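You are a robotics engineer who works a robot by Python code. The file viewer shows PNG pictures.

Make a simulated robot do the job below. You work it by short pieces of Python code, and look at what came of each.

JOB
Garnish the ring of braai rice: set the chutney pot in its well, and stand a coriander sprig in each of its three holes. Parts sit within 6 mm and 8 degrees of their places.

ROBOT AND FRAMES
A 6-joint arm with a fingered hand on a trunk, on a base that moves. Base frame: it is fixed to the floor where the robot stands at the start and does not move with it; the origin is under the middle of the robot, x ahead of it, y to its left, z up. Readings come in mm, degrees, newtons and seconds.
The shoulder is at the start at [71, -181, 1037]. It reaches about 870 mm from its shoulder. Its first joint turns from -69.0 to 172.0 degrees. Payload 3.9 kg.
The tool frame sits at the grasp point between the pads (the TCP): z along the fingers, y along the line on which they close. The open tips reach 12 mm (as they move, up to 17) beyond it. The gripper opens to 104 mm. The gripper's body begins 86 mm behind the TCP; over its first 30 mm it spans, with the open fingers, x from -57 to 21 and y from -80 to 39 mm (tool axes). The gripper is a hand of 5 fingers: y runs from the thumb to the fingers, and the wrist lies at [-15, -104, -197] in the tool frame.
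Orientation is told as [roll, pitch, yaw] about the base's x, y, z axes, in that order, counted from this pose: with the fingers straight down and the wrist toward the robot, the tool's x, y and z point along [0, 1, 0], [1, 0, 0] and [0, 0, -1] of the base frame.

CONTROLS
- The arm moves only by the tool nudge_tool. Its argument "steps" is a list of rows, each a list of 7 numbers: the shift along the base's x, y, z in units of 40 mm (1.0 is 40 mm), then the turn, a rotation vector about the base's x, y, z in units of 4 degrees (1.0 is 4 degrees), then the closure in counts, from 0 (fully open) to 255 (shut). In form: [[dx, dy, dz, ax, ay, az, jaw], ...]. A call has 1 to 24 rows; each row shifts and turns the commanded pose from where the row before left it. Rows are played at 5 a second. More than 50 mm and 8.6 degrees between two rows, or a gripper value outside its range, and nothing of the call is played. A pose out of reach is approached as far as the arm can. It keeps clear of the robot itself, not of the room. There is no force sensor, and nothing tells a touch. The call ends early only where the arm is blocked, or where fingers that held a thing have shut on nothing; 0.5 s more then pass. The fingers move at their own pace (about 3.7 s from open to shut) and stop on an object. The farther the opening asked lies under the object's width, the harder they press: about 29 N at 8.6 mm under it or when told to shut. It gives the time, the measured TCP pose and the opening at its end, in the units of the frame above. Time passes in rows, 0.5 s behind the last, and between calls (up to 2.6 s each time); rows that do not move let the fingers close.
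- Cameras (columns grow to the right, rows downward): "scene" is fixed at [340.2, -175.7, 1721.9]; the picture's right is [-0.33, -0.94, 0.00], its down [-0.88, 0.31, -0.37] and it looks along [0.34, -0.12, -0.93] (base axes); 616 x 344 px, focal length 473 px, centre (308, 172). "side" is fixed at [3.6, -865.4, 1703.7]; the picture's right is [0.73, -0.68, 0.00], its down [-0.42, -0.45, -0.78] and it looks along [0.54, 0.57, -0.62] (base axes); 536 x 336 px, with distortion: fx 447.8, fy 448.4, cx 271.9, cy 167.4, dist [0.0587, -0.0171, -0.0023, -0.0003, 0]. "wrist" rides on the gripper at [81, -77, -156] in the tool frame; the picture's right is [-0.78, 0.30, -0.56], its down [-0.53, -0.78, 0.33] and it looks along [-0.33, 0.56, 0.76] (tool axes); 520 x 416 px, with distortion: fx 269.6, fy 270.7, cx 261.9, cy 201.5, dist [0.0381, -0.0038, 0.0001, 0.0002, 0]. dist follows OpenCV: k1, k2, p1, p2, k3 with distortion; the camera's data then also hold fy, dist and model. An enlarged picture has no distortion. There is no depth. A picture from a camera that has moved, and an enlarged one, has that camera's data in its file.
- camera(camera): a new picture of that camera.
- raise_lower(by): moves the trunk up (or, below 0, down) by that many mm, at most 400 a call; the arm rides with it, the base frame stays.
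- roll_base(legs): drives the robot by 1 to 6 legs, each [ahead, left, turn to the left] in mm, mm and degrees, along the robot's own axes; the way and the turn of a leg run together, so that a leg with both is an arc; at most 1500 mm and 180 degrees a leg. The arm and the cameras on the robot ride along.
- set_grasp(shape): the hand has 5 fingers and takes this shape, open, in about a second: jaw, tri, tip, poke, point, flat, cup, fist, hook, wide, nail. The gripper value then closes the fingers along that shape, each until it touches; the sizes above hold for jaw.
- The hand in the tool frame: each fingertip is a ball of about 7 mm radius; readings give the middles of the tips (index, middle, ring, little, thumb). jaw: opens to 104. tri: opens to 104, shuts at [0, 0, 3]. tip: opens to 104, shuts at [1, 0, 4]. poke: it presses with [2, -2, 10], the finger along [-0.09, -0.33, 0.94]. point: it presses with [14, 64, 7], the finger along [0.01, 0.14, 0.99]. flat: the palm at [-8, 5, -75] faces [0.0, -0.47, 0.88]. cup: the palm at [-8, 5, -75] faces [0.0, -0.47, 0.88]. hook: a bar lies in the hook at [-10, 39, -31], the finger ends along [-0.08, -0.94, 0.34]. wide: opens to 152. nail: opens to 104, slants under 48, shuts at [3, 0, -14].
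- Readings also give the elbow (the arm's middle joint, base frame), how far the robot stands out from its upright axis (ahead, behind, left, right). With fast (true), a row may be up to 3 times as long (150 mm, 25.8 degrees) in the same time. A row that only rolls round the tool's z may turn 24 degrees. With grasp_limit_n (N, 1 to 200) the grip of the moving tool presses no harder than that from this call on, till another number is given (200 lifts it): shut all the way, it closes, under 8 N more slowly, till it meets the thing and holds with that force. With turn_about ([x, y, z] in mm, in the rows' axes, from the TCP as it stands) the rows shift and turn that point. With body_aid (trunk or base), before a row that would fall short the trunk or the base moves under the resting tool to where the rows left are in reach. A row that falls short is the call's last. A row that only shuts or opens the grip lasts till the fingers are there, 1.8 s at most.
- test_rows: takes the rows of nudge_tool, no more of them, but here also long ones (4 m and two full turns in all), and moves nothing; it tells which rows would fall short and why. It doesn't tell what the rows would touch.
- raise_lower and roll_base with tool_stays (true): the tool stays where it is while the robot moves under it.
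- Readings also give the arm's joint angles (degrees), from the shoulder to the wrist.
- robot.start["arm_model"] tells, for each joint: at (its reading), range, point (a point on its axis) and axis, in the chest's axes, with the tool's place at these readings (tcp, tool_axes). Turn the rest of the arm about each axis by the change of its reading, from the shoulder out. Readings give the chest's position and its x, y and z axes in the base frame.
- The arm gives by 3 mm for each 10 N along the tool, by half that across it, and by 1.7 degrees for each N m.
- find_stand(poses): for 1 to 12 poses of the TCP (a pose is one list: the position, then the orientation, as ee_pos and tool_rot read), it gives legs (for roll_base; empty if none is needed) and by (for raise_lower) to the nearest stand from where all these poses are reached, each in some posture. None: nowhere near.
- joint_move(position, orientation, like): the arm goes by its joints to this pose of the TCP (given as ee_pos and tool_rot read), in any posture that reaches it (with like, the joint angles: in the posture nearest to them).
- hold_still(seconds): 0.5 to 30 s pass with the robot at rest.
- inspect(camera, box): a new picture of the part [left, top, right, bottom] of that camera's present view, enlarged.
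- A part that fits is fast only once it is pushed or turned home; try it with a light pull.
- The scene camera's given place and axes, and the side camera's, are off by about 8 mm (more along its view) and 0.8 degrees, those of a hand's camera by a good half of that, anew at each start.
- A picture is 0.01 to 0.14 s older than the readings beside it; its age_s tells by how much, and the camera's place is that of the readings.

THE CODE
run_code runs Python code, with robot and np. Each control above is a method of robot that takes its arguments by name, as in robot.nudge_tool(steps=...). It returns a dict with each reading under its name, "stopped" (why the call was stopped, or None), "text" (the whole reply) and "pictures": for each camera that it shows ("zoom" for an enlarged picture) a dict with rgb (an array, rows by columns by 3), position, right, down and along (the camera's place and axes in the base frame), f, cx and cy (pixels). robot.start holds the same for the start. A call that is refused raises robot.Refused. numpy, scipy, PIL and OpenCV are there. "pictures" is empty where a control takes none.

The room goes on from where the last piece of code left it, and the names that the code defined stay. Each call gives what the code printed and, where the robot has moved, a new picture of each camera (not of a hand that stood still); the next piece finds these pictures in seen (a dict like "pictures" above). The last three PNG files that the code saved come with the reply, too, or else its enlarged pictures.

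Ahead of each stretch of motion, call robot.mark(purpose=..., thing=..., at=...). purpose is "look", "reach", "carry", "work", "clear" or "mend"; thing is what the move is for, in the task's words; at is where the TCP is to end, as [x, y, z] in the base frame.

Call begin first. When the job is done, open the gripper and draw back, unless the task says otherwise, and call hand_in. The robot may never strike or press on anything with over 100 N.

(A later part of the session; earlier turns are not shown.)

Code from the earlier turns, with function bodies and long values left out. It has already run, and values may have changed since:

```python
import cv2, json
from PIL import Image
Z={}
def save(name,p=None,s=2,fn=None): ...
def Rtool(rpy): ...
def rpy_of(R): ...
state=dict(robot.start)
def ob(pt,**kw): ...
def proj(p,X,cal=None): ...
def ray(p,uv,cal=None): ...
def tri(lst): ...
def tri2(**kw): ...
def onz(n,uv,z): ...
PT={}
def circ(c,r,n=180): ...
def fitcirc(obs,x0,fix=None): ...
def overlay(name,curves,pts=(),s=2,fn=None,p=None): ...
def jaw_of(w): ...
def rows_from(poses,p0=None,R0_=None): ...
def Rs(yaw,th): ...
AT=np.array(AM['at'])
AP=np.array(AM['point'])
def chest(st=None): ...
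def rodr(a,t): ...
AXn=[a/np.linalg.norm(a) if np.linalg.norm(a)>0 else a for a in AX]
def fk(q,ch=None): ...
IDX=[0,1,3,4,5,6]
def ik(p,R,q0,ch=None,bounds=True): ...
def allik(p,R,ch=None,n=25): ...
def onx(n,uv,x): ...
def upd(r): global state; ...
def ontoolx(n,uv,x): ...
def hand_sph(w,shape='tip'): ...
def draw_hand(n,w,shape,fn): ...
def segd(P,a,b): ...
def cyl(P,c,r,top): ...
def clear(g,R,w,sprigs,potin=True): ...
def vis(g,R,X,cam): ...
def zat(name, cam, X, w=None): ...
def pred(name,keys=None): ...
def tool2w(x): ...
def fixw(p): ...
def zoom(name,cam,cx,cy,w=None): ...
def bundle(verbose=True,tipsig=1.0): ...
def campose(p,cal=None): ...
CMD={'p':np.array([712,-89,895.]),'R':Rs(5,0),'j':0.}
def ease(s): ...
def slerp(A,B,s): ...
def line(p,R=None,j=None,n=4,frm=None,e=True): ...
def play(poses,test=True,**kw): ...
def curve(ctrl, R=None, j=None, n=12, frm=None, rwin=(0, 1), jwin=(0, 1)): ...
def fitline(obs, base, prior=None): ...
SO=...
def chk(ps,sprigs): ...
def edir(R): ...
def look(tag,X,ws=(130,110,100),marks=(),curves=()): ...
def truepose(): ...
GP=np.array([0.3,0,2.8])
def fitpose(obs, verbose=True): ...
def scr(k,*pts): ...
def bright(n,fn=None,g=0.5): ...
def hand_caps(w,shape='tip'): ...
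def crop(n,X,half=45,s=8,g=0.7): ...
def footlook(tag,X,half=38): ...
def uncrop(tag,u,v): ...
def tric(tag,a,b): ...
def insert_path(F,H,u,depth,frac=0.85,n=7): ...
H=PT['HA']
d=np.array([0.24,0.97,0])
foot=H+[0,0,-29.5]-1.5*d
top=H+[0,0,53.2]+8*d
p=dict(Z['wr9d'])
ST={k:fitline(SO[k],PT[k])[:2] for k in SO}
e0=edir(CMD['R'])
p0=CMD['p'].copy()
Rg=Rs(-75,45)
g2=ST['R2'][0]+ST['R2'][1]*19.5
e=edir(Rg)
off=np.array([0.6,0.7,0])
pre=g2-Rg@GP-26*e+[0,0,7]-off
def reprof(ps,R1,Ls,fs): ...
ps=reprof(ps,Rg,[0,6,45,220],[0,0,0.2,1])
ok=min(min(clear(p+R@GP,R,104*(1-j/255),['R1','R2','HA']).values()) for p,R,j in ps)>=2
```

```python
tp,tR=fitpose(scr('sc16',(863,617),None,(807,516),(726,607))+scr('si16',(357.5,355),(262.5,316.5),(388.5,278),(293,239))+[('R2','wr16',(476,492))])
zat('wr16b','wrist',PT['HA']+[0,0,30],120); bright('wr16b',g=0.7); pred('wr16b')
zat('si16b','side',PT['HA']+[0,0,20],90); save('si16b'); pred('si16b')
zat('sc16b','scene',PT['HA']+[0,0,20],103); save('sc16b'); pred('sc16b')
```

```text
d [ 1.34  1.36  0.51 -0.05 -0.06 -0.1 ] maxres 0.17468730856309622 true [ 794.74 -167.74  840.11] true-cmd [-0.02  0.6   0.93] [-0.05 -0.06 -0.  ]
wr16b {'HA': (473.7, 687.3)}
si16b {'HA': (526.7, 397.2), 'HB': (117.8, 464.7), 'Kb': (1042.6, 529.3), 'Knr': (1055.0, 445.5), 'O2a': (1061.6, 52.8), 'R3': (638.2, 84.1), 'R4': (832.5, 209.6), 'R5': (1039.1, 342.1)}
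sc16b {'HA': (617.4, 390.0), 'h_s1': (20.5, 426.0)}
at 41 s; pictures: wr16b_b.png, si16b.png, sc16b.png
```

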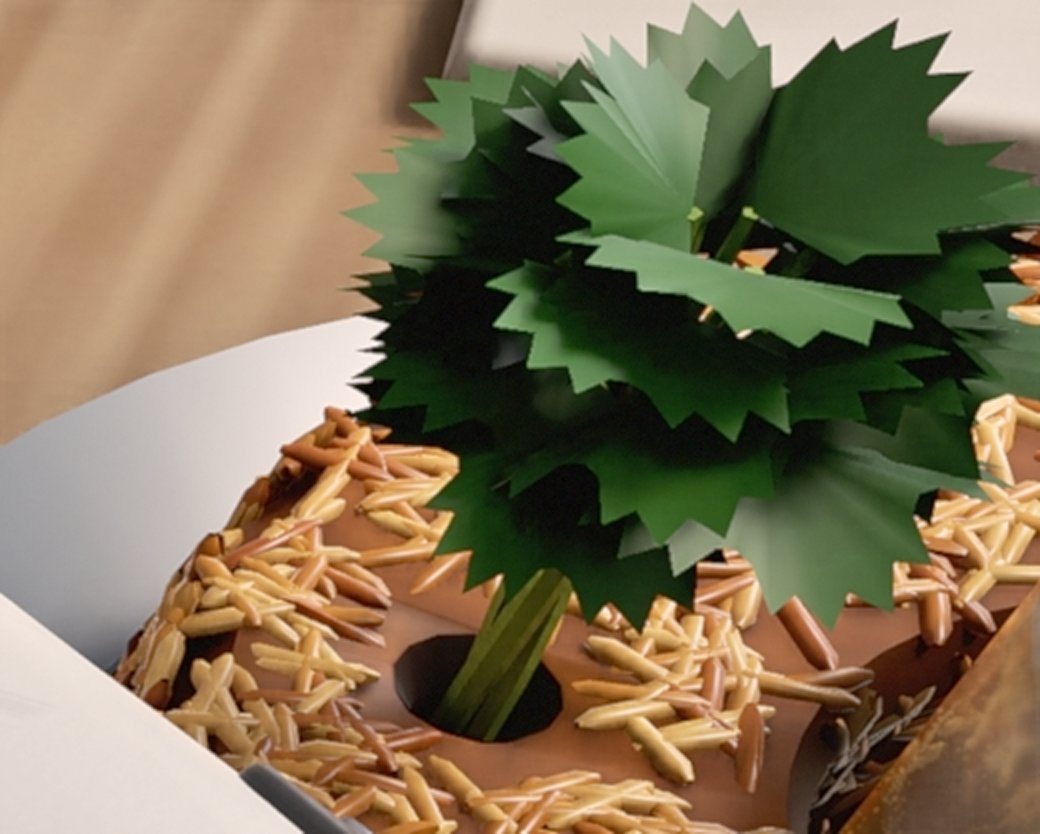

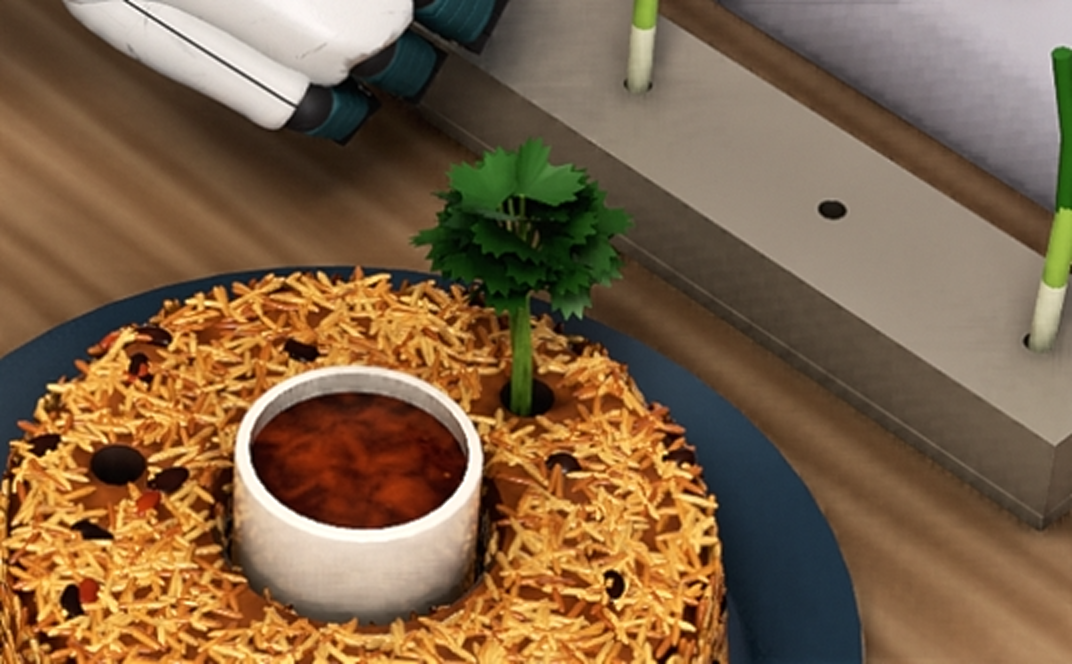

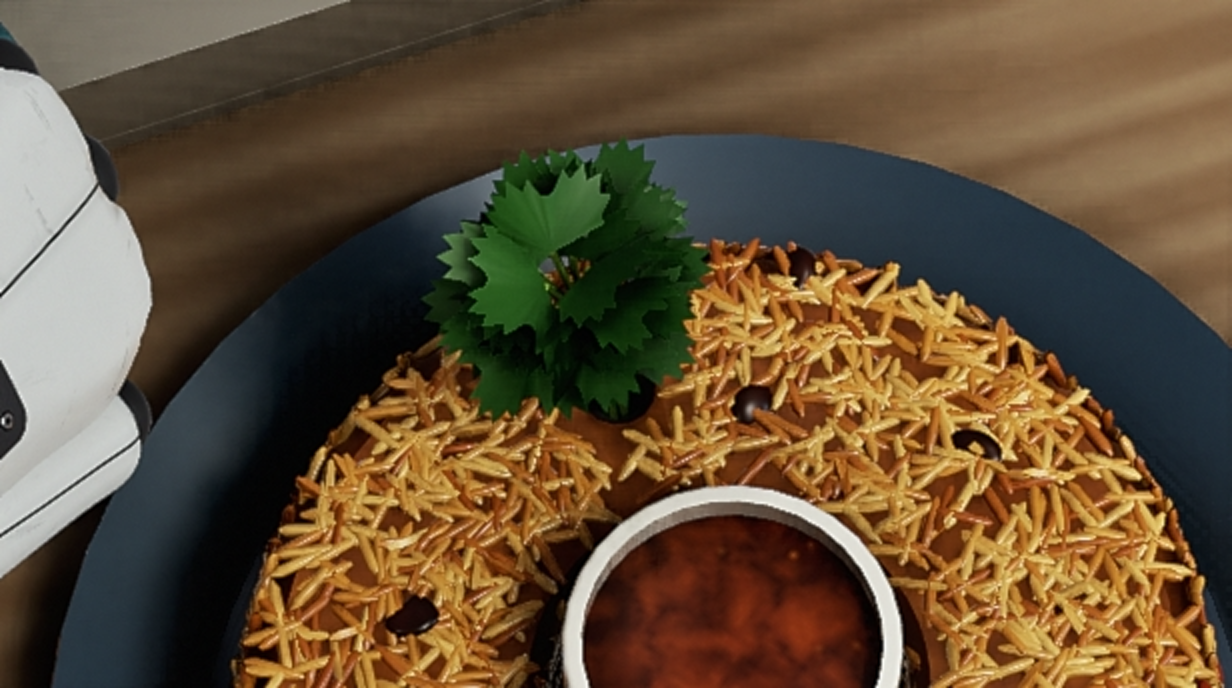

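```python
ob('HA',wr16b=(478,688))
bundle(False); tp,tR=truepose(); print('true-cmd',tp-CMD['p'])
P,u,res=fitline({'si16b':[(521,410),(521,360),(519,315)],'wr16b':[(470,722),(545,595)],'wr15d':[(565,595),(470,410)]},PT['HA']); print('HA stem',P-PT['HA'],np.degrees(u[:2]),res)
for nm,kw in [('leafbase',dict(wr16b=(696,214),sc16b=(554,255),wr15=(374,208))),('b2',dict(wr16b=(750,213),sc16b=(549,286),wr15=(342,246)))]:
    X,res=tri2(**kw); print(nm,X-PT['HA'],res)
SO['R2']['wr16']=[(482,490),(463,445)]
P,u,res=fitline(SO['R2'],PT['R2']); print(P-PT['R2'],np.degrees(u[:2]),res)
g2=P+u*19.5
tgt=CMD['p']+(g2-(tp+tR@GP)); print(tgt)
ps=curve([tgt-12*e,tgt],j=jaw_of(21),n=5)
ps+=[(tgt,CMD['R'],jaw_of(21)),(tgt,CMD['R'],255.)]
robot.mark(purpose='reach',thing='second coriander sprig',at=[float(a) for a in tgt])
r=play(ps,grasp_limit_n=5)
if r:
    tips=[tool2w(state['fingertips'][i]) for i in (0,4)]
    look('17',g2,ws=(170,130,110),marks=tips+[g2])
```

```text
true-cmd [-0.35  0.37  0.85]
HA stem [-0.79  0.95  0.  ] [0.8  5.11] [ 0.07  0.1   0.59  0.04 -0.15  0.09 -0.93]
leafbase [ 3.77  9.26 54.83] [0.07 0.17 0.17]
b2 [-0.57 11.01 55.22] [2.11 1.25 1.11]
[-0.3  -0.87  0.  ] [-0.89 -1.68] [-0.28  0.01 -0.09  0.18 -0.02 -0.03  0.06  0.33 -0.16  0.12 -0.14]
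[ 820.38 -161.36  831.32]
clock: 44.1
ee_pos: [821.7, -161.0, 829.7]
tool_rot: [45.1, -0.1, -74.9]
opening: 0.0
shape: tip
fingertips: [[2.2, 4.9, 3.9], [-8.4, -3.0, -51.5], [-25.2, -6.5, -58.8], [-36.6, -7.4, -64.8], [-0.1, -10.7, 3.1]]
joint angles: [63.5, -3.9, 0.0, 62.2, -33.4, -64.7, 93.7]
elbow: [363.2, -55.7, 848.5]
joints allow a turn about the tool's z of: [60.0, -150.0]
trunk travel left (down, up): [-156.0, 301.0]
robot x, y, heading: [20.5, 101.0, 0.2]
stands out: [817.0, 302.0, 284.0, 325.0]
chest position: [57.0, 100.2, 1045.9]
chest axes: [[0.9713, 0.0022, -0.238], [-0.0017, 1.0, 0.002], [0.238, -0.0015, 0.9713]]
stopped None cmd [ 820.38 -161.36  831.32] [ 45.   0. -75.] err [ 1.32  0.36 -1.62] [-0.07 -0.12  0.1 ]
wr17 {'R2': (525.6, 511.6), 'R3': (776.0, 126.8), 'B5': (959.5, 96.1)}
sc17 {'Knl': (264.7, 600.7), 'O1a': (811.8, 110.2), 'O1b': (889.2, 60.9), 'R1': (344.8, 470.9), 'R2': (624.6, 384.2), 'R3': (899.2, 299.6), 'R4': (1169.8, 216.3), 'h_s1': (825.0, 568.8), 'h_s2': (746.0, 656.6), 'h_s3': (768.8, 468.8), 'h_s4': (688.0, 556.4), 'Kfl': (210.6, 409.9), 'B1': (106.7, 23.9), 'Kbl': (296.1, 648.8)}
si17 {'Knl': (279.9, 282.1), 'O1a': (676.4, 233.2), 'O1b': (723.1, 233.5), 'O2a': (1020.3, 446.4), 'R1': (385.3, 284.3), 'R2': (527.4, 375.6), 'R3': (676.6, 471.9), 'R4': (834.4, 573.8), 'h_s1': (385.8, 350.6), 'h_s2': (293.1, 313.0), 'h_s3': (416.0, 274.5), 'h_s4': (322.7, 236.5), 'pot': (134.5, 334.2), 'Kfl': (385.0, 219.8), 'Kbl': (280.6, 348.4)}
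at 44 s; pictures: scene, wrist, side, wr17_o.png, sc17_o.png, si17_o.png
```

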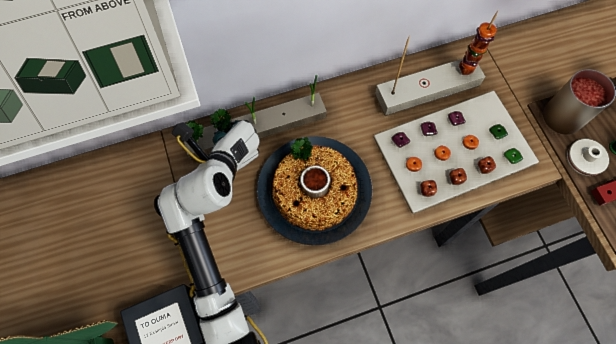

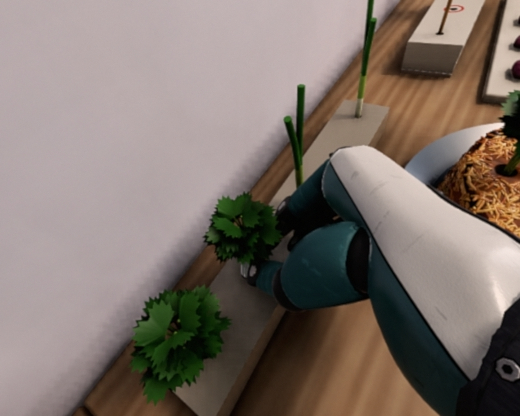

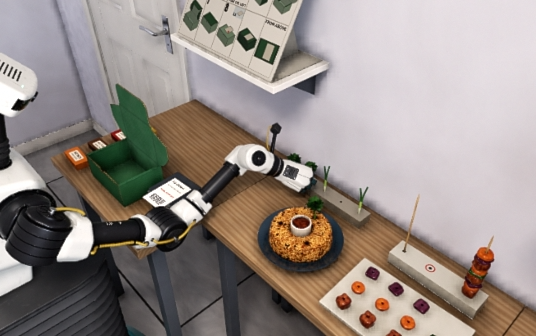

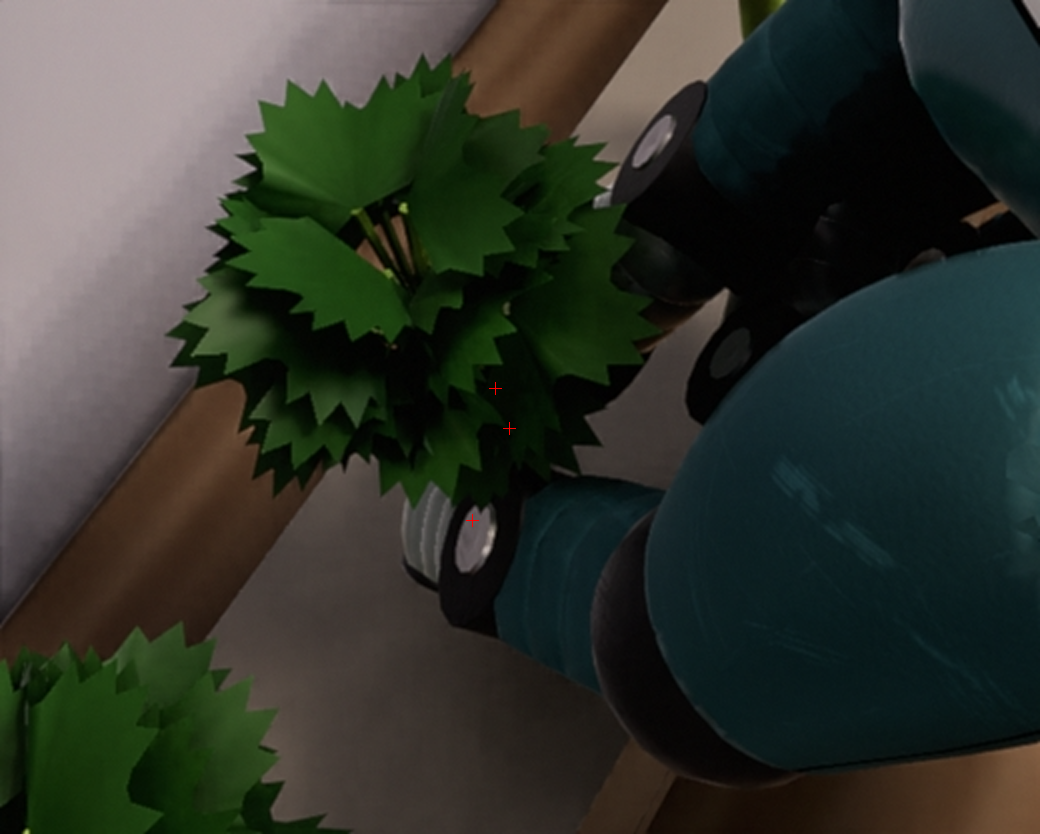

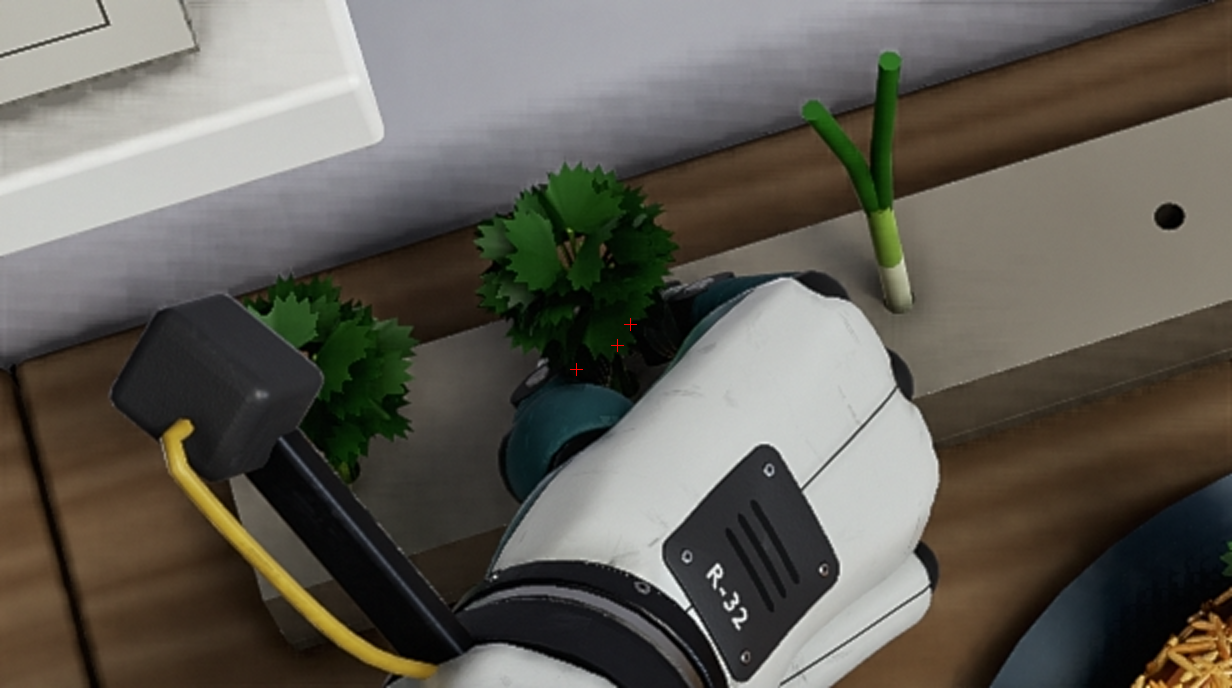

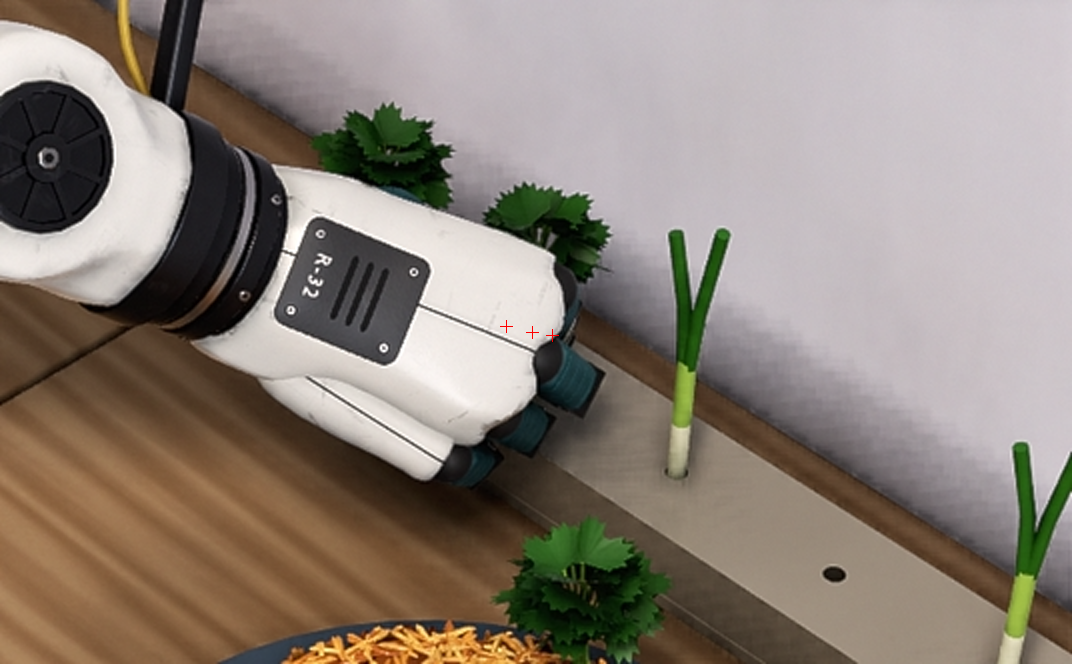

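```python
def chk_carried(ps,placed):
    C=(PT['HA']+PT['HB']+PT['HC'])/3; m=[]
    for p,R,j in ps:
        g=p+R@GP; foot=(g-[0,0,44])[None]
        m.append([min(np.linalg.norm(g+[0,0,30]-(PT[h]+[0,6,42]))-46 for h in placed),min(segd((PT[h]+[0,6,42])[None],foot[0],g)[0]-26 for h in placed),cyl(foot,C,28,C[2]+20.5)[0]-3,cyl(foot,C,86,C[2]+2)[0]])
    print('carried: leaves, stem, pot, ring',np.min(m,0)); return np.min(m)
Rp=Rs(-98,45); p0=CMD['p'].copy()
hov=PT['HC']+[0,0,52]-Rp@(GP+[0,-2,0])-off
ps=curve([p0+[0,0,38],p0+[-4,0,62],[690,-200,912],[622,-300,916],hov+[0,0,22],hov],R=Rp,n=20,rwin=(0.25,0.95))
chk(ps,['R1','HA']); mc=chk_carried(ps,['HA'])
ok=min(min(clear(p+R@GP,R,0,['R1','HA']).values()) for p,R,j in ps)>=6 and mc>4
if ok:
    robot.mark(purpose='carry',thing='second coriander sprig',at=[float(hov[0]),float(hov[1]),849])
    r=play(ps,grasp_limit_n=5)
    if r:
        tips=[tool2w(state['fingertips'][i]) for i in (0,4)]
        look('18',PT['HC']+[0,0,45],ws=(190,130,100),marks=tips+[PT['HC']])
```

```text
[ 820.38 -161.36  834.  ] 0 {'wall': 57, 'onion': 25, 'sprig': 24, 'rack': 13, 'ring': 42, 'pot': 92} [ 63.  -4.  62. -33. -65.  94.] 0.0
[ 820.34 -161.36  841.65] 0 {'wall': 57, 'onion': 24, 'sprig': 23, 'rack': 20, 'ring': 46, 'pot': 93} [ 64.  -4.  63. -33. -66.  93.] 0.0
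[ 820.16 -161.36  853.73] 0 {'wall': 57, 'onion': 22, 'sprig': 24, 'rack': 33, 'ring': 53, 'pot': 95} [ 65.  -4.  63. -32. -67.  92.] 0.0
[ 819.54 -161.36  869.67] 0 {'wall': 58, 'onion': 20, 'sprig': 28, 'rack': 48, 'ring': 64, 'pot': 100} [ 66.  -4.  64. -32. -69.  91.] 0.0
[ 813.83 -162.49  886.97] 0 {'wall': 64, 'onion': 24, 'sprig': 35, 'rack': 66, 'ring': 75, 'pot': 103} [ 67.  -4.  67. -31. -72.  89.] 0.0
[ 794.12 -168.26  894.72] 0 {'wall': 83, 'onion': 30, 'sprig': 49, 'rack': 74, 'ring': 70, 'pot': 94} [ 65.  -3.  74. -30. -76.  87.] 0.0
[ 771.41 -175.12  899.69] 0 {'wall': 106, 'onion': 47, 'sprig': 57, 'rack': 82, 'ring': 63, 'pot': 85} [ 62.  -3.  80. -30. -79.  85.] 0.0
[ 746.94 -182.69  903.58] 0 {'wall': 131, 'onion': 66, 'sprig': 55, 'rack': 94, 'ring': 60, 'pot': 76} [ 60.  -3.  86. -32. -83.  85.] 0.0
[ 722.17 -192.87  907.04] 0 {'wall': 156, 'onion': 87, 'sprig': 52, 'rack': 111, 'ring': 63, 'pot': 66} [ 57.  -3.  92. -33. -87.  84.] 0.0
[ 698.58 -206.76  910.02] 0 {'wall': 180, 'onion': 110, 'sprig': 48, 'rack': 128, 'ring': 66, 'pot': 59} [ 55.  -1.  97. -33. -90.  84.] 0.0
[ 677.46 -224.28  912.29] 0 {'wall': 201, 'onion': 131, 'sprig': 41, 'rack': 146, 'ring': 67, 'pot': 57} [ 54.   1. 101. -33. -93.  85.] 0.0
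[ 659.8  -244.63  913.76] 0 {'wall': 219, 'onion': 150, 'sprig': 35, 'rack': 161, 'ring': 69, 'pot': 56} [ 52.   4. 104. -32. -96.  86.] 0.0
[ 645.35 -266.12  914.51] 0 {'wall': 234, 'onion': 166, 'sprig': 34, 'rack': 173, 'ring': 69, 'pot': 53} [ 51.   7. 106. -30. -98.  87.] 0.0
[ 632.79 -286.86  914.68] 0 {'wall': 247, 'onion': 182, 'sprig': 41, 'rack': 183, 'ring': 70, 'pot': 53} [  50.   11.  107.  -28. -100.   89.] 0.0
[ 622.77 -306.46  914.04] 0 {'wall': 256, 'onion': 187, 'sprig': 50, 'rack': 191, 'ring': 69, 'pot': 52} [  49.   15.  108.  -26. -101.   91.] 0.0
[ 616.55 -324.56  912.14] 0 {'wall': 262, 'onion': 191, 'sprig': 57, 'rack': 196, 'ring': 67, 'pot': 50} [  48.   18.  108.  -24. -101.   93.] 0.0
[ 613.36 -338.9   906.33] 0 {'wall': 265, 'onion': 193, 'sprig': 63, 'rack': 196, 'ring': 61, 'pot': 47} [  46.   20.  108.  -22. -101.   96.] 0.0
[ 611.83 -345.76  896.72] 0 {'wall': 267, 'onion': 194, 'sprig': 65, 'rack': 193, 'ring': 52, 'pot': 41} [  45.   22.  108.  -21. -100.   98.] 0.0
[ 611.5  -347.25  889.25] 0 {'wall': 267, 'onion': 195, 'sprig': 65, 'rack': 190, 'ring': 44, 'pot': 35} [ 44.  22. 107. -21. -99.  99.] 0.0
[ 611.48 -347.34  886.58] 0 {'wall': 267, 'onion': 195, 'sprig': 65, 'rack': 189, 'ring': 42, 'pot': 33} [ 43.  22. 107. -21. -99.  99.] 0.0
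carried: leaves, stem, pot, ring [43.07 31.65 11.97  6.  ]
clock: 46.6
ee_pos: [738.8, -186.8, 909.8]
tool_rot: [45.6, 0.0, -79.1]
opening: 0.0
shape: tip
fingertips: [[1.1, 5.3, 4.3], [-7.9, -3.2, -55.5], [-24.5, -5.9, -62.9], [-37.0, -6.2, -67.6], [0.2, -9.8, 2.4]]
joint angles: [59.4, -3.3, 0.0, 88.2, -32.5, -84.4, 84.4]
elbow: [352.1, -56.3, 829.1]
joints allow a turn about the tool's z of: [60.0, -210.0]
trunk travel left (down, up): [-156.0, 301.0]
robot x, y, heading: [20.5, 101.0, 0.2]
stands out: [735.0, 302.0, 284.0, 346.0]
chest position: [55.9, 100.7, 1045.3]
chest axes: [[0.9715, 0.0021, -0.237], [-0.0017, 1.0, 0.002], [0.237, -0.0015, 0.9715]]
stopped in row 10: the arm was blocked; the commanded pose is now the measured one
stopped stopped in row 10: the arm was blocked; the commanded pose is now the measured one cmd [ 611.48 -347.34  886.58] [ 45.   0. -98.] err [127.32 160.54  23.22] [ 0.02 -0.6  18.9 ]
wr18 {'A1': (691.6, 174.8), 'A2': (709.4, 25.4), 'HA': (144.0, 665.8), 'HC': (700.9, 601.2), 'M1': (1025.5, 163.7), 'M2': (1015.1, 0.9), 'P1': (421.9, 145.0), 'P2': (461.6, 6.6), 'S1': (81.8, 1.4), 'Snl': (159.1, 63.2), 'h_s1': (797.6, 742.8), 'h_s3': (606.2, 557.0), 'B5': (736.7, 180.1)}
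sc18 {'HA': (244.9, 140.3), 'HB': (156.4, 568.8), 'HC': (600.1, 421.0)}
si18 {'HA': (612.1, 184.7), 'HB': (248.3, 244.8), 'HC': (523.8, 453.7), 'Kb': (1071.2, 302.3), 'R4': (884.2, 17.9), 'R5': (1068.0, 135.7)}
at 47 s; pictures: scene, wrist, side, wr18_o.png, sc18_o.png, si18_o.png
```

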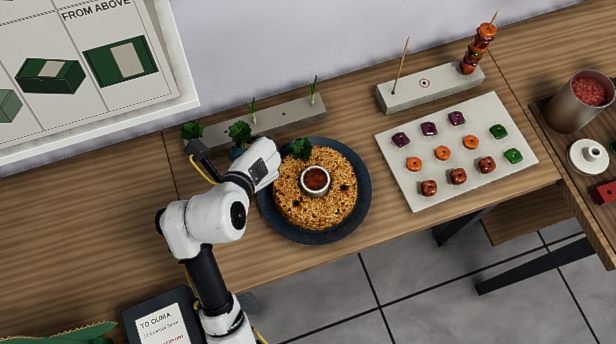

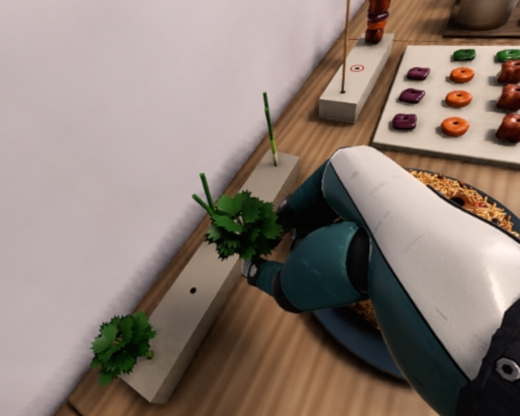

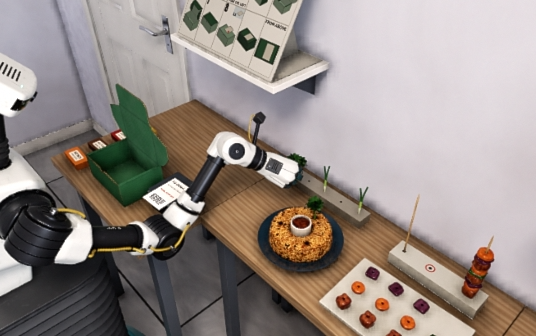

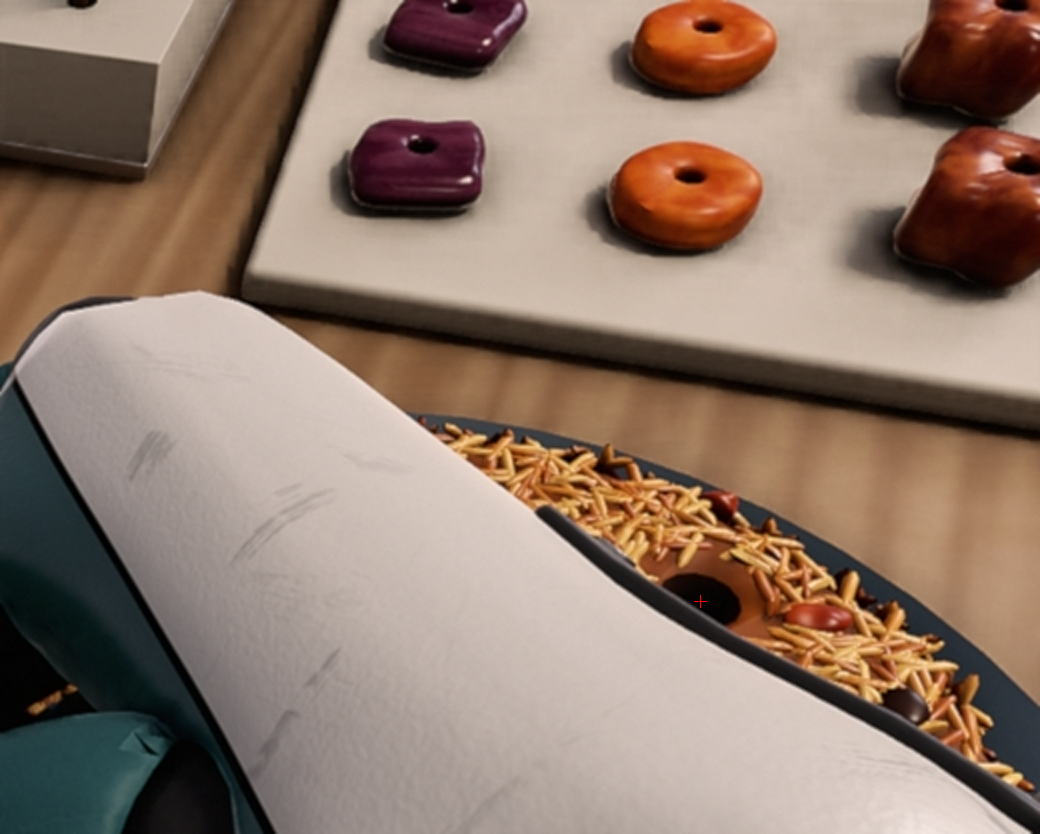

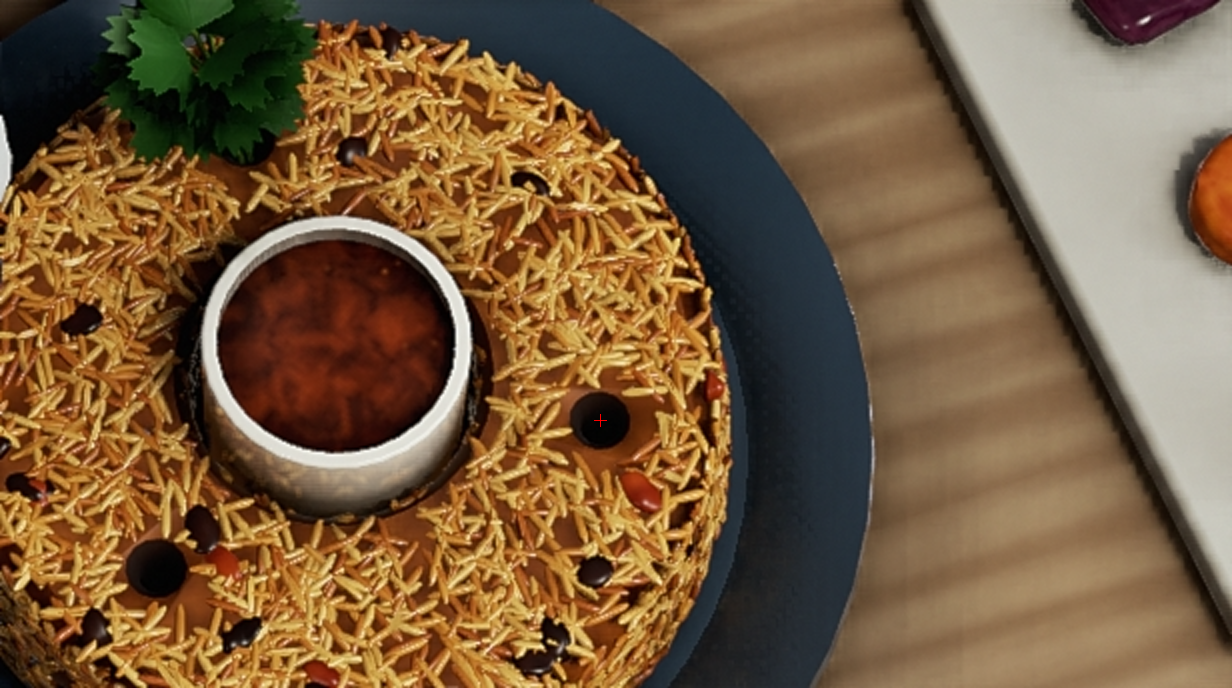

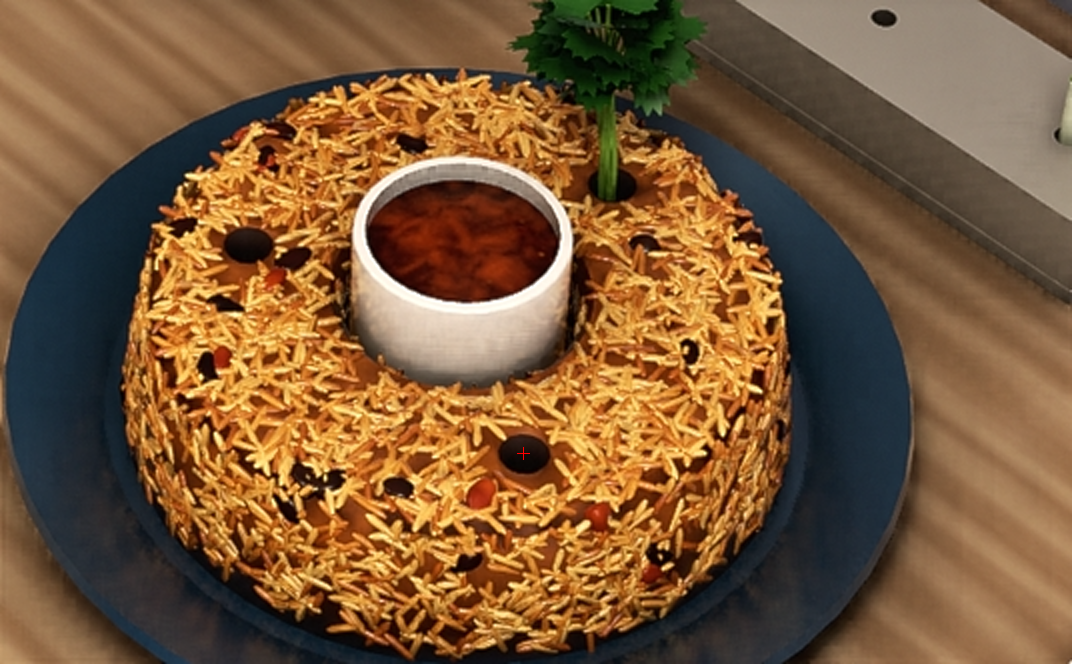

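```python
CMD.update(p=np.array(state['ee_pos'],float),R=Rtool(state['tool_rot']),j=255.)
zoom('si19','side',155,225,170); save('si19')
zoom('sc19','scene',170,305,180); save('sc19')
a=robot.start['pictures']['side']['rgb']; b=seen['side']['rgb']
c=robot.start['pictures']['scene']['rgb']; d=seen['scene']['rgb']
top=np.hstack([cv2.resize(x[150:300,90:240],None,fx=4,fy=4,interpolation=cv2.INTER_CUBIC) for x in (a,b)])
bot_=np.hstack([cv2.resize(x[264:344,100:250],None,fx=4,fy=4,interpolation=cv2.INTER_CUBIC) for x in (c,d)])
Image.fromarray(np.vstack([top,bot_])).save('cmp.png')
print('left table corner',onz('si0',(2*137,2*251),781.5),onz('si0',(2*203,2*208),781.5))
```

```text
left table corner [292.52 -19.41 781.5 ] [524.06  -4.16 781.5 ]
at 47 s; pictures: si19.png, sc19.png, cmp.png
```

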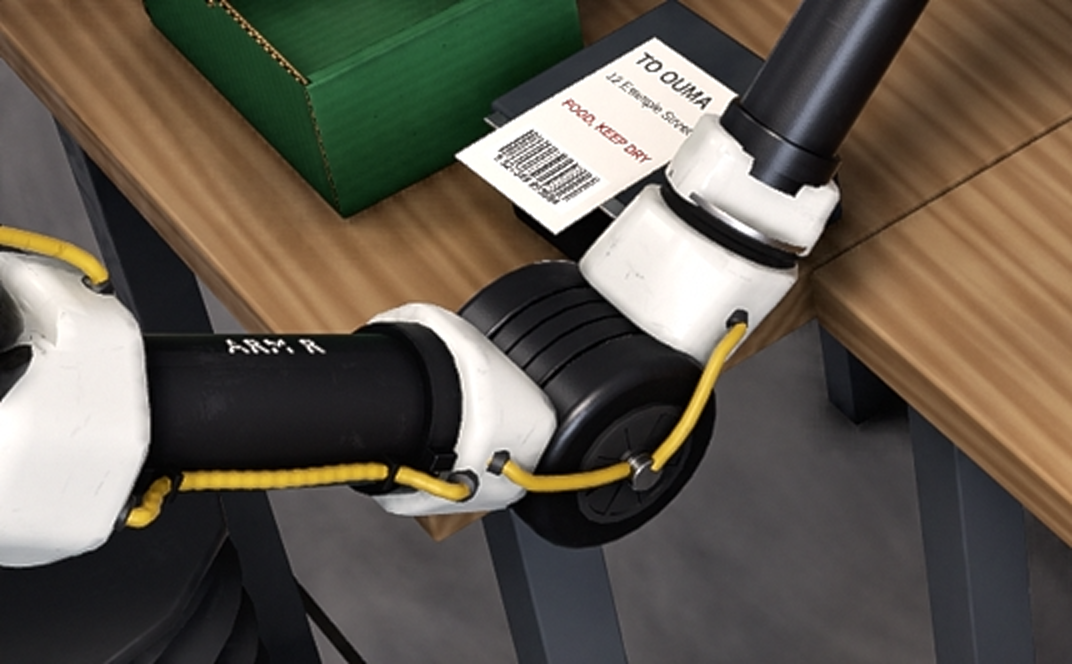

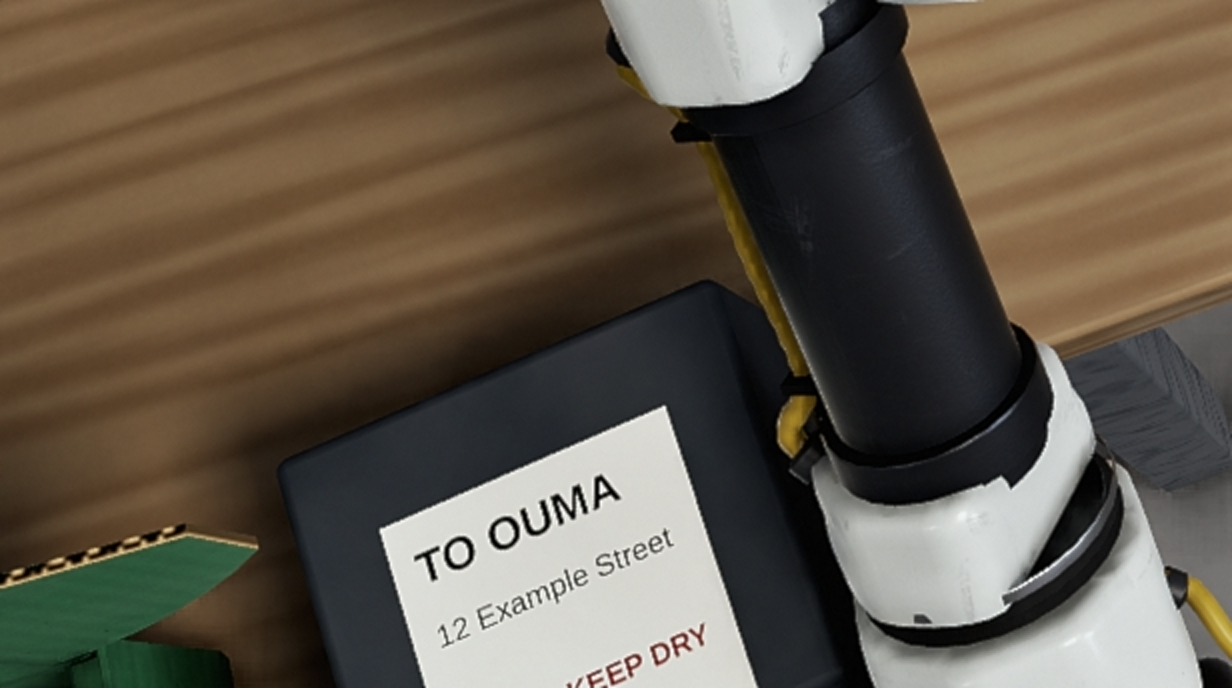

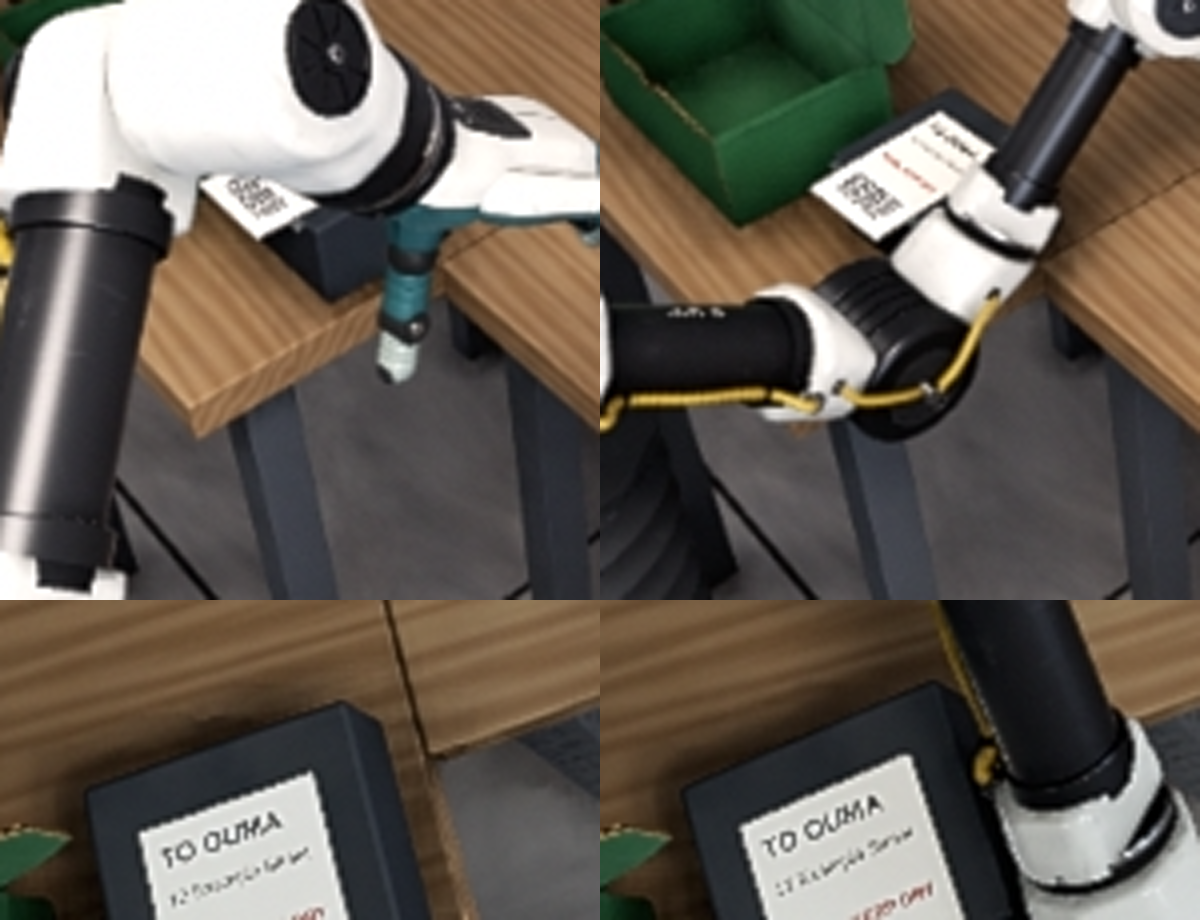

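```python
def fk_full(q,ch=None):
    cp,cR=chest() if ch is None else ch
    R=cR.copy(); t=cp.copy(); pts=[]; axs=[]
    for i in range(7):
        pts.append(R@AP[i]+t); axs.append(R@AXn[i])
        if i==2: continue
        Ri=rodr(AXn[i],np.radians(q[i]-AT[i])); t=t+R@(AP[i]-Ri@AP[i]); R=R@Ri
    return np.array(pts),np.array(axs)
q=np.array(state['joint angles']); P,A=fk_full(q); print(P[3],A[3],state['elbow'],fk(q)[0],state['ee_pos'])
c,d=ray(Z['si19'],np.array([635,470])/2); sol=np.linalg.lstsq(np.c_[A[3],-d],c-np.array(state['elbow']),rcond=None); print('cap along axis',sol[0],sol[1])
c,d=ray(Z['si19'],np.array([515,300])/2); sol=np.linalg.lstsq(np.c_[A[3],-d],c-np.array(state['elbow']),rcond=None); print(sol[0],sol[1])
print('forearm point rel elbow along axis',(P[4]-P[3])@A[3],(P[2]-P[3])@A[3])
print('dispenser corners now',tri2(sc19=(278,466),si19=(672,2)),onz('sc19',(712,280),845),'start',onz('sc0',(2*186.5,2*289.7),845),onz('sc0',(2*121.3,2*312),845))
print('label',tri2(sc19=(380,529),si19=(656,37)))
def arm_sph(q,ch=None):
    P,A=fk_full(q,ch); ec=P[3]+A[3]*((P[4]-P[3])@A[3]); S=[]
    u=np.cross(A[3],[0,0,1.]); u/=np.linalg.norm(u); v=np.cross(A[3],u)
    for s in (-55,0,55):
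        for t in np.linspace(0,2*np.pi,24,endpoint=False): S.append(list(ec+A[3]*s+46*(np.cos(t)*u+np.sin(t)*v))+[8])
    for s in np.linspace(0,1,10): S.append(list(P[2]+(ec-P[2])*s)+[48])
    fe=P[4]+A[4]*((P[5]-P[4])@A[4])
    for s in np.linspace(0,1,12): S.append(list(ec+(fe-ec)*s)+[52 if s<0.5 else 42])
    return np.array(S)
def boxd(P,lo,hi):
    d=np.maximum(np.array(lo)-P,P-np.array(hi)); return np.linalg.norm(np.maximum(d,0),axis=1)+np.minimum(d.max(1),0)
def arm_clear(q,ch=None):
    S=arm_sph(q,ch); P=S[:,:3]; r=S[:,3]
    return {k:round(float((boxd(P,lo,hi)-r).min())) for k,(lo,hi) in {'Ltable':([285,-25,700],[890,900,782]),'table':([495,-800,700],[890,0,782]),'disp':([370,-12,782],[540,130,852])}.items()}
print('now',arm_clear(q),'pre2',arm_clear([59.7,-3.6,0,71.9,-31.6,-69.6,89.9]),'pot',arm_clear([64.8,-4.3,0,82.1,-1.2,-96.3,-3]))
S=arm_sph(q); overlay('si19',[S[:24,:3],S[48:72,:3]],[P[3],P[4],np.array(state['elbow'])])
cp,cR=chest()
for dz in (80,110,140):
    print(dz)
    for nm,p,R in [('now',CMD['p'],CMD['R']),('mid',[677,-224,912],Rs(-86,45)),('HC',[611,-347,848],Rs(-98,45)),('HB',[611,-247,848],Rs(-98,45)),('pre1',[793,-104,840],Rs(-60,45)),('s1',[818,-96,832],Rs(-60,45)),('back1',[740,-130,890],Rs(-70,45))]:
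        ch=(cp+[0,0,dz],cR); qq,er=ik(np.array(p,float),R,q,ch); print('  ',nm,np.round(qq[IDX]),round(er,1),arm_clear(qq,ch))
```

```text
[351.56 -57.66 828.05] [ 0.04 -1.   -0.04] [352.1, -56.3, 829.1] [ 738.17 -182.95  911.79] [738.8, -186.8, 909.8]
cap along axis [  55.78 1213.97] [11.08]
[ -54.66 1281.13] [213.9]
forearm point rel elbow along axis -0.056923373945947986 -0.08028855028599963
dispenser corners now (array([523.87, 112.43, 851.03]), array([0.39, 0.39])) [534.13  -3.9  845.  ] start [523.01  -5.58 845.  ] [523.96 112.89 845.  ]
label (array([499.17,  88.87, 856.59]), array([0.19, 0.19]))
now {'Ltable': -6, 'table': 73, 'disp': -20} pre2 {'Ltable': -4, 'table': 46, 'disp': -22} pot {'Ltable': 20, 'table': 81, 'disp': -27}
80
   now [ 51.  -3.  86. -33. -75.  90.] 0.0 {'Ltable': 37, 'table': 109, 'disp': 6}
   mid [ 44.   1.  99. -34. -83.  91.] 0.0 {'Ltable': 10, 'table': 116, 'disp': 28}
   HC [ 30.  20. 101. -24. -83. 110.] 0.0 {'Ltable': 113, 'table': 103, 'disp': 124}
   HB [ 31.   0. 103. -43. -83. 104.] 0.0 {'Ltable': 15, 'table': 101, 'disp': 20}
   pre1 [ 52.  -6.  72. -23. -57.  80.] 0.0 {'Ltable': 42, 'table': 82, 'disp': -5}
   s1 [ 56.  -6.  62. -25. -52.  84.] 0.0 {'Ltable': 59, 'table': 82, 'disp': 2}
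   back1 [ 48.  -8.  88. -31. -71.  83.] 0.0 {'Ltable': 27, 'table': 106, 'disp': -8}
110
   now [ 48.  -2.  84. -33. -71.  93.] 0.0 {'Ltable': 56, 'table': 122, 'disp': 24}
   mid [ 41.   1.  97. -34. -79.  94.] 0.0 {'Ltable': 32, 'table': 129, 'disp': 39}
   HC [ 28.  19.  98. -26. -78. 112.] 0.0 {'Ltable': 118, 'table': 107, 'disp': 126}
   HB [ 29.   0. 100. -43. -79. 108.] 0.0 {'Ltable': 39, 'table': 105, 'disp': 27}
   pre1 [ 50.  -6.  68. -24. -52.  82.] 0.0 {'Ltable': 66, 'table': 95, 'disp': 12}
   s1 [ 55.  -6.  58. -27. -47.  86.] 0.0 {'Ltable': 84, 'table': 95, 'disp': 23}
   back1 [ 45.  -7.  86. -32. -67.  86.] 0.0 {'Ltable': 48, 'table': 118, 'disp': 10}
140
   now [ 45.  -2.  82. -34. -67.  95.] 0.0 {'Ltable': 78, 'table': 135, 'disp': 44}
   mid [ 38.   1.  95. -35. -75.  97.] 0.0 {'Ltable': 55, 'table': 143, 'disp': 52}
   HC [ 26.  18.  95. -27. -74. 115.] 0.0 {'Ltable': 126, 'table': 109, 'disp': 128}
   HB [ 26.   0.  97. -44. -75. 112.] 0.0 {'Ltable': 61, 'table': 109, 'disp': 37}
   pre1 [ 49.  -5.  64. -26. -48.  85.] 0.0 {'Ltable': 91, 'table': 108, 'disp': 32}
   s1 [ 54.  -6.  53. -29. -42.  90.] 0.0 {'Ltable': 107, 'table': 109, 'disp': 40}
   back1 [ 43.  -7.  83. -32. -63.  88.] 0.0 {'Ltable': 70, 'table': 131, 'disp': 29}
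at 47 s; pictures: si19_o.png
```

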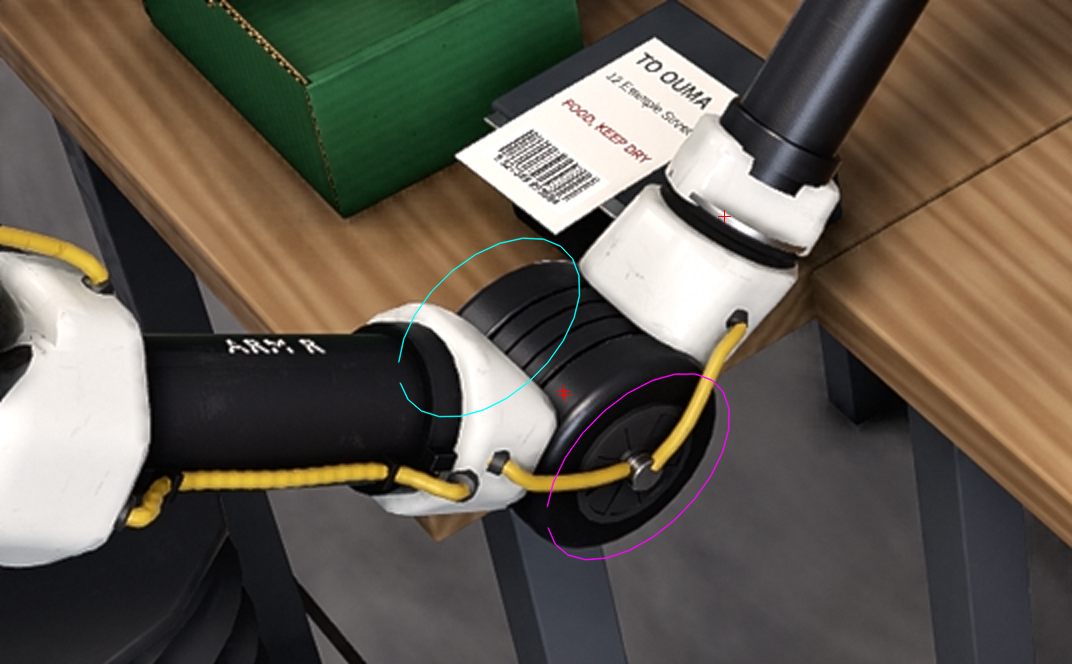

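```python
robot.mark(purpose='mend',thing='second coriander sprig',at=[float(a) for a in CMD['p']])
r=robot.raise_lower(by=120,tool_stays=True); upd(r); print(r['stopped'])
q=np.array(state['joint angles']); print(arm_clear(q))
for nm,p,R in [('now',CMD['p'],CMD['R']),('mid',[677,-224,912],Rs(-86,45)),('HC',[611,-347,848],Rs(-98,45)),('HB',[611,-247,848],Rs(-98,45)),('pre1',[793,-104,840],Rs(-60,45)),('s1',[818,-96,832],Rs(-60,45)),('back1',[740,-130,890],Rs(-70,45))]:
    qq,er=ik(np.array(p,float),R,q); print('  ',nm,np.round(qq[IDX]),round(er,1),arm_clear(qq))
tips=[tool2w(state['fingertips'][i]) for i in (0,4)]
look('20',tool2w(GP),ws=(170,140,110),marks=tips)
```

```text
clock: 49.1
ee_pos: [739.9, -186.3, 906.7]
tool_rot: [45.5, 0.0, -79.1]
opening: 0.0
shape: tip
fingertips: [[1.1, 5.3, 4.3], [-7.9, -3.3, -54.2], [-25.8, -5.4, -62.0], [-35.9, -6.1, -66.8], [0.1, -11.2, 3.2]]
joint angles: [44.0, -2.4, 0.0, 71.3, -35.1, -64.4, 97.6]
elbow: [283.3, -66.7, 926.7]
trunk travel left (down, up): [-276.0, 181.0]
robot x, y, heading: [20.5, 101.0, 0.2]
stands out: [735.0, 302.0, 284.0, 346.0]
chest position: [17.0, 100.0, 1170.6]
chest axes: [[0.9958, 0.0019, -0.091], [-0.0018, 1.0, 0.002], [0.091, -0.0019, 0.9958]]
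None
{'Ltable': 95, 'table': 145, 'disp': 57}
   now [ 44.  -2.  71. -35. -64.  98.] 0.0 {'Ltable': 95, 'table': 145, 'disp': 58}
   mid [ 36.   0.  86. -35. -73.  98.] 0.0 {'Ltable': 68, 'table': 150, 'disp': 59}
   HC [ 25.  16.  87. -29. -72. 114.] 0.0 {'Ltable': 117, 'table': 110, 'disp': 122}
   HB [ 25.   0.  89. -44. -75. 112.] 0.0 {'Ltable': 65, 'table': 109, 'disp': 39}
   pre1 [ 49.  -5.  50. -28. -43.  89.] 0.0 {'Ltable': 114, 'table': 119, 'disp': 48}
   s1 [ 56.  -5.  34. -33. -36.  97.] 0.0 {'Ltable': 106, 'table': 106, 'disp': 53}
   back1 [ 41.  -6.  73. -33. -60.  91.] 0.0 {'Ltable': 86, 'table': 139, 'disp': 41}
wr20 {'O1a': (121.0, 74.8), 'R2': (119.1, 651.5), 'R3': (323.4, 343.3), 'R4': (490.3, 91.5)}
sc20 {'HA': (1167.1, 492.5), 'Knl': (129.6, 464.9), 'O1a': (640.5, 6.9), 'R1': (204.5, 343.7), 'R2': (465.6, 262.8), 'R3': (722.1, 183.7), 'R4': (974.8, 106.0), 'R5': (1223.9, 28.4), 'h_s1': (823.1, 619.5), 'h_s3': (772.6, 514.1), 'h_s4': (683.3, 606.4), 'Kfl': (79.1, 286.7), 'Kbl': (158.9, 509.8)}
si20 {'Knl': (395.3, 320.5), 'O1a': (791.8, 271.6), 'O1b': (838.5, 271.9), 'R1': (500.7, 322.7), 'R2': (642.8, 414.0), 'R3': (792.0, 510.3), 'R4': (949.8, 612.2), 'h_s1': (341.7, 338.5), 'h_s2': (240.7, 293.1), 'h_s3': (378.3, 257.3), 'h_s4': (276.5, 211.4), 'pot': (249.9, 372.6), 'Kfl': (500.4, 258.2), 'Kbl': (396.0, 386.8)}
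at 49 s; pictures: scene, wrist, side, wr20_o.png, sc20_o.png, si20_o.png
```

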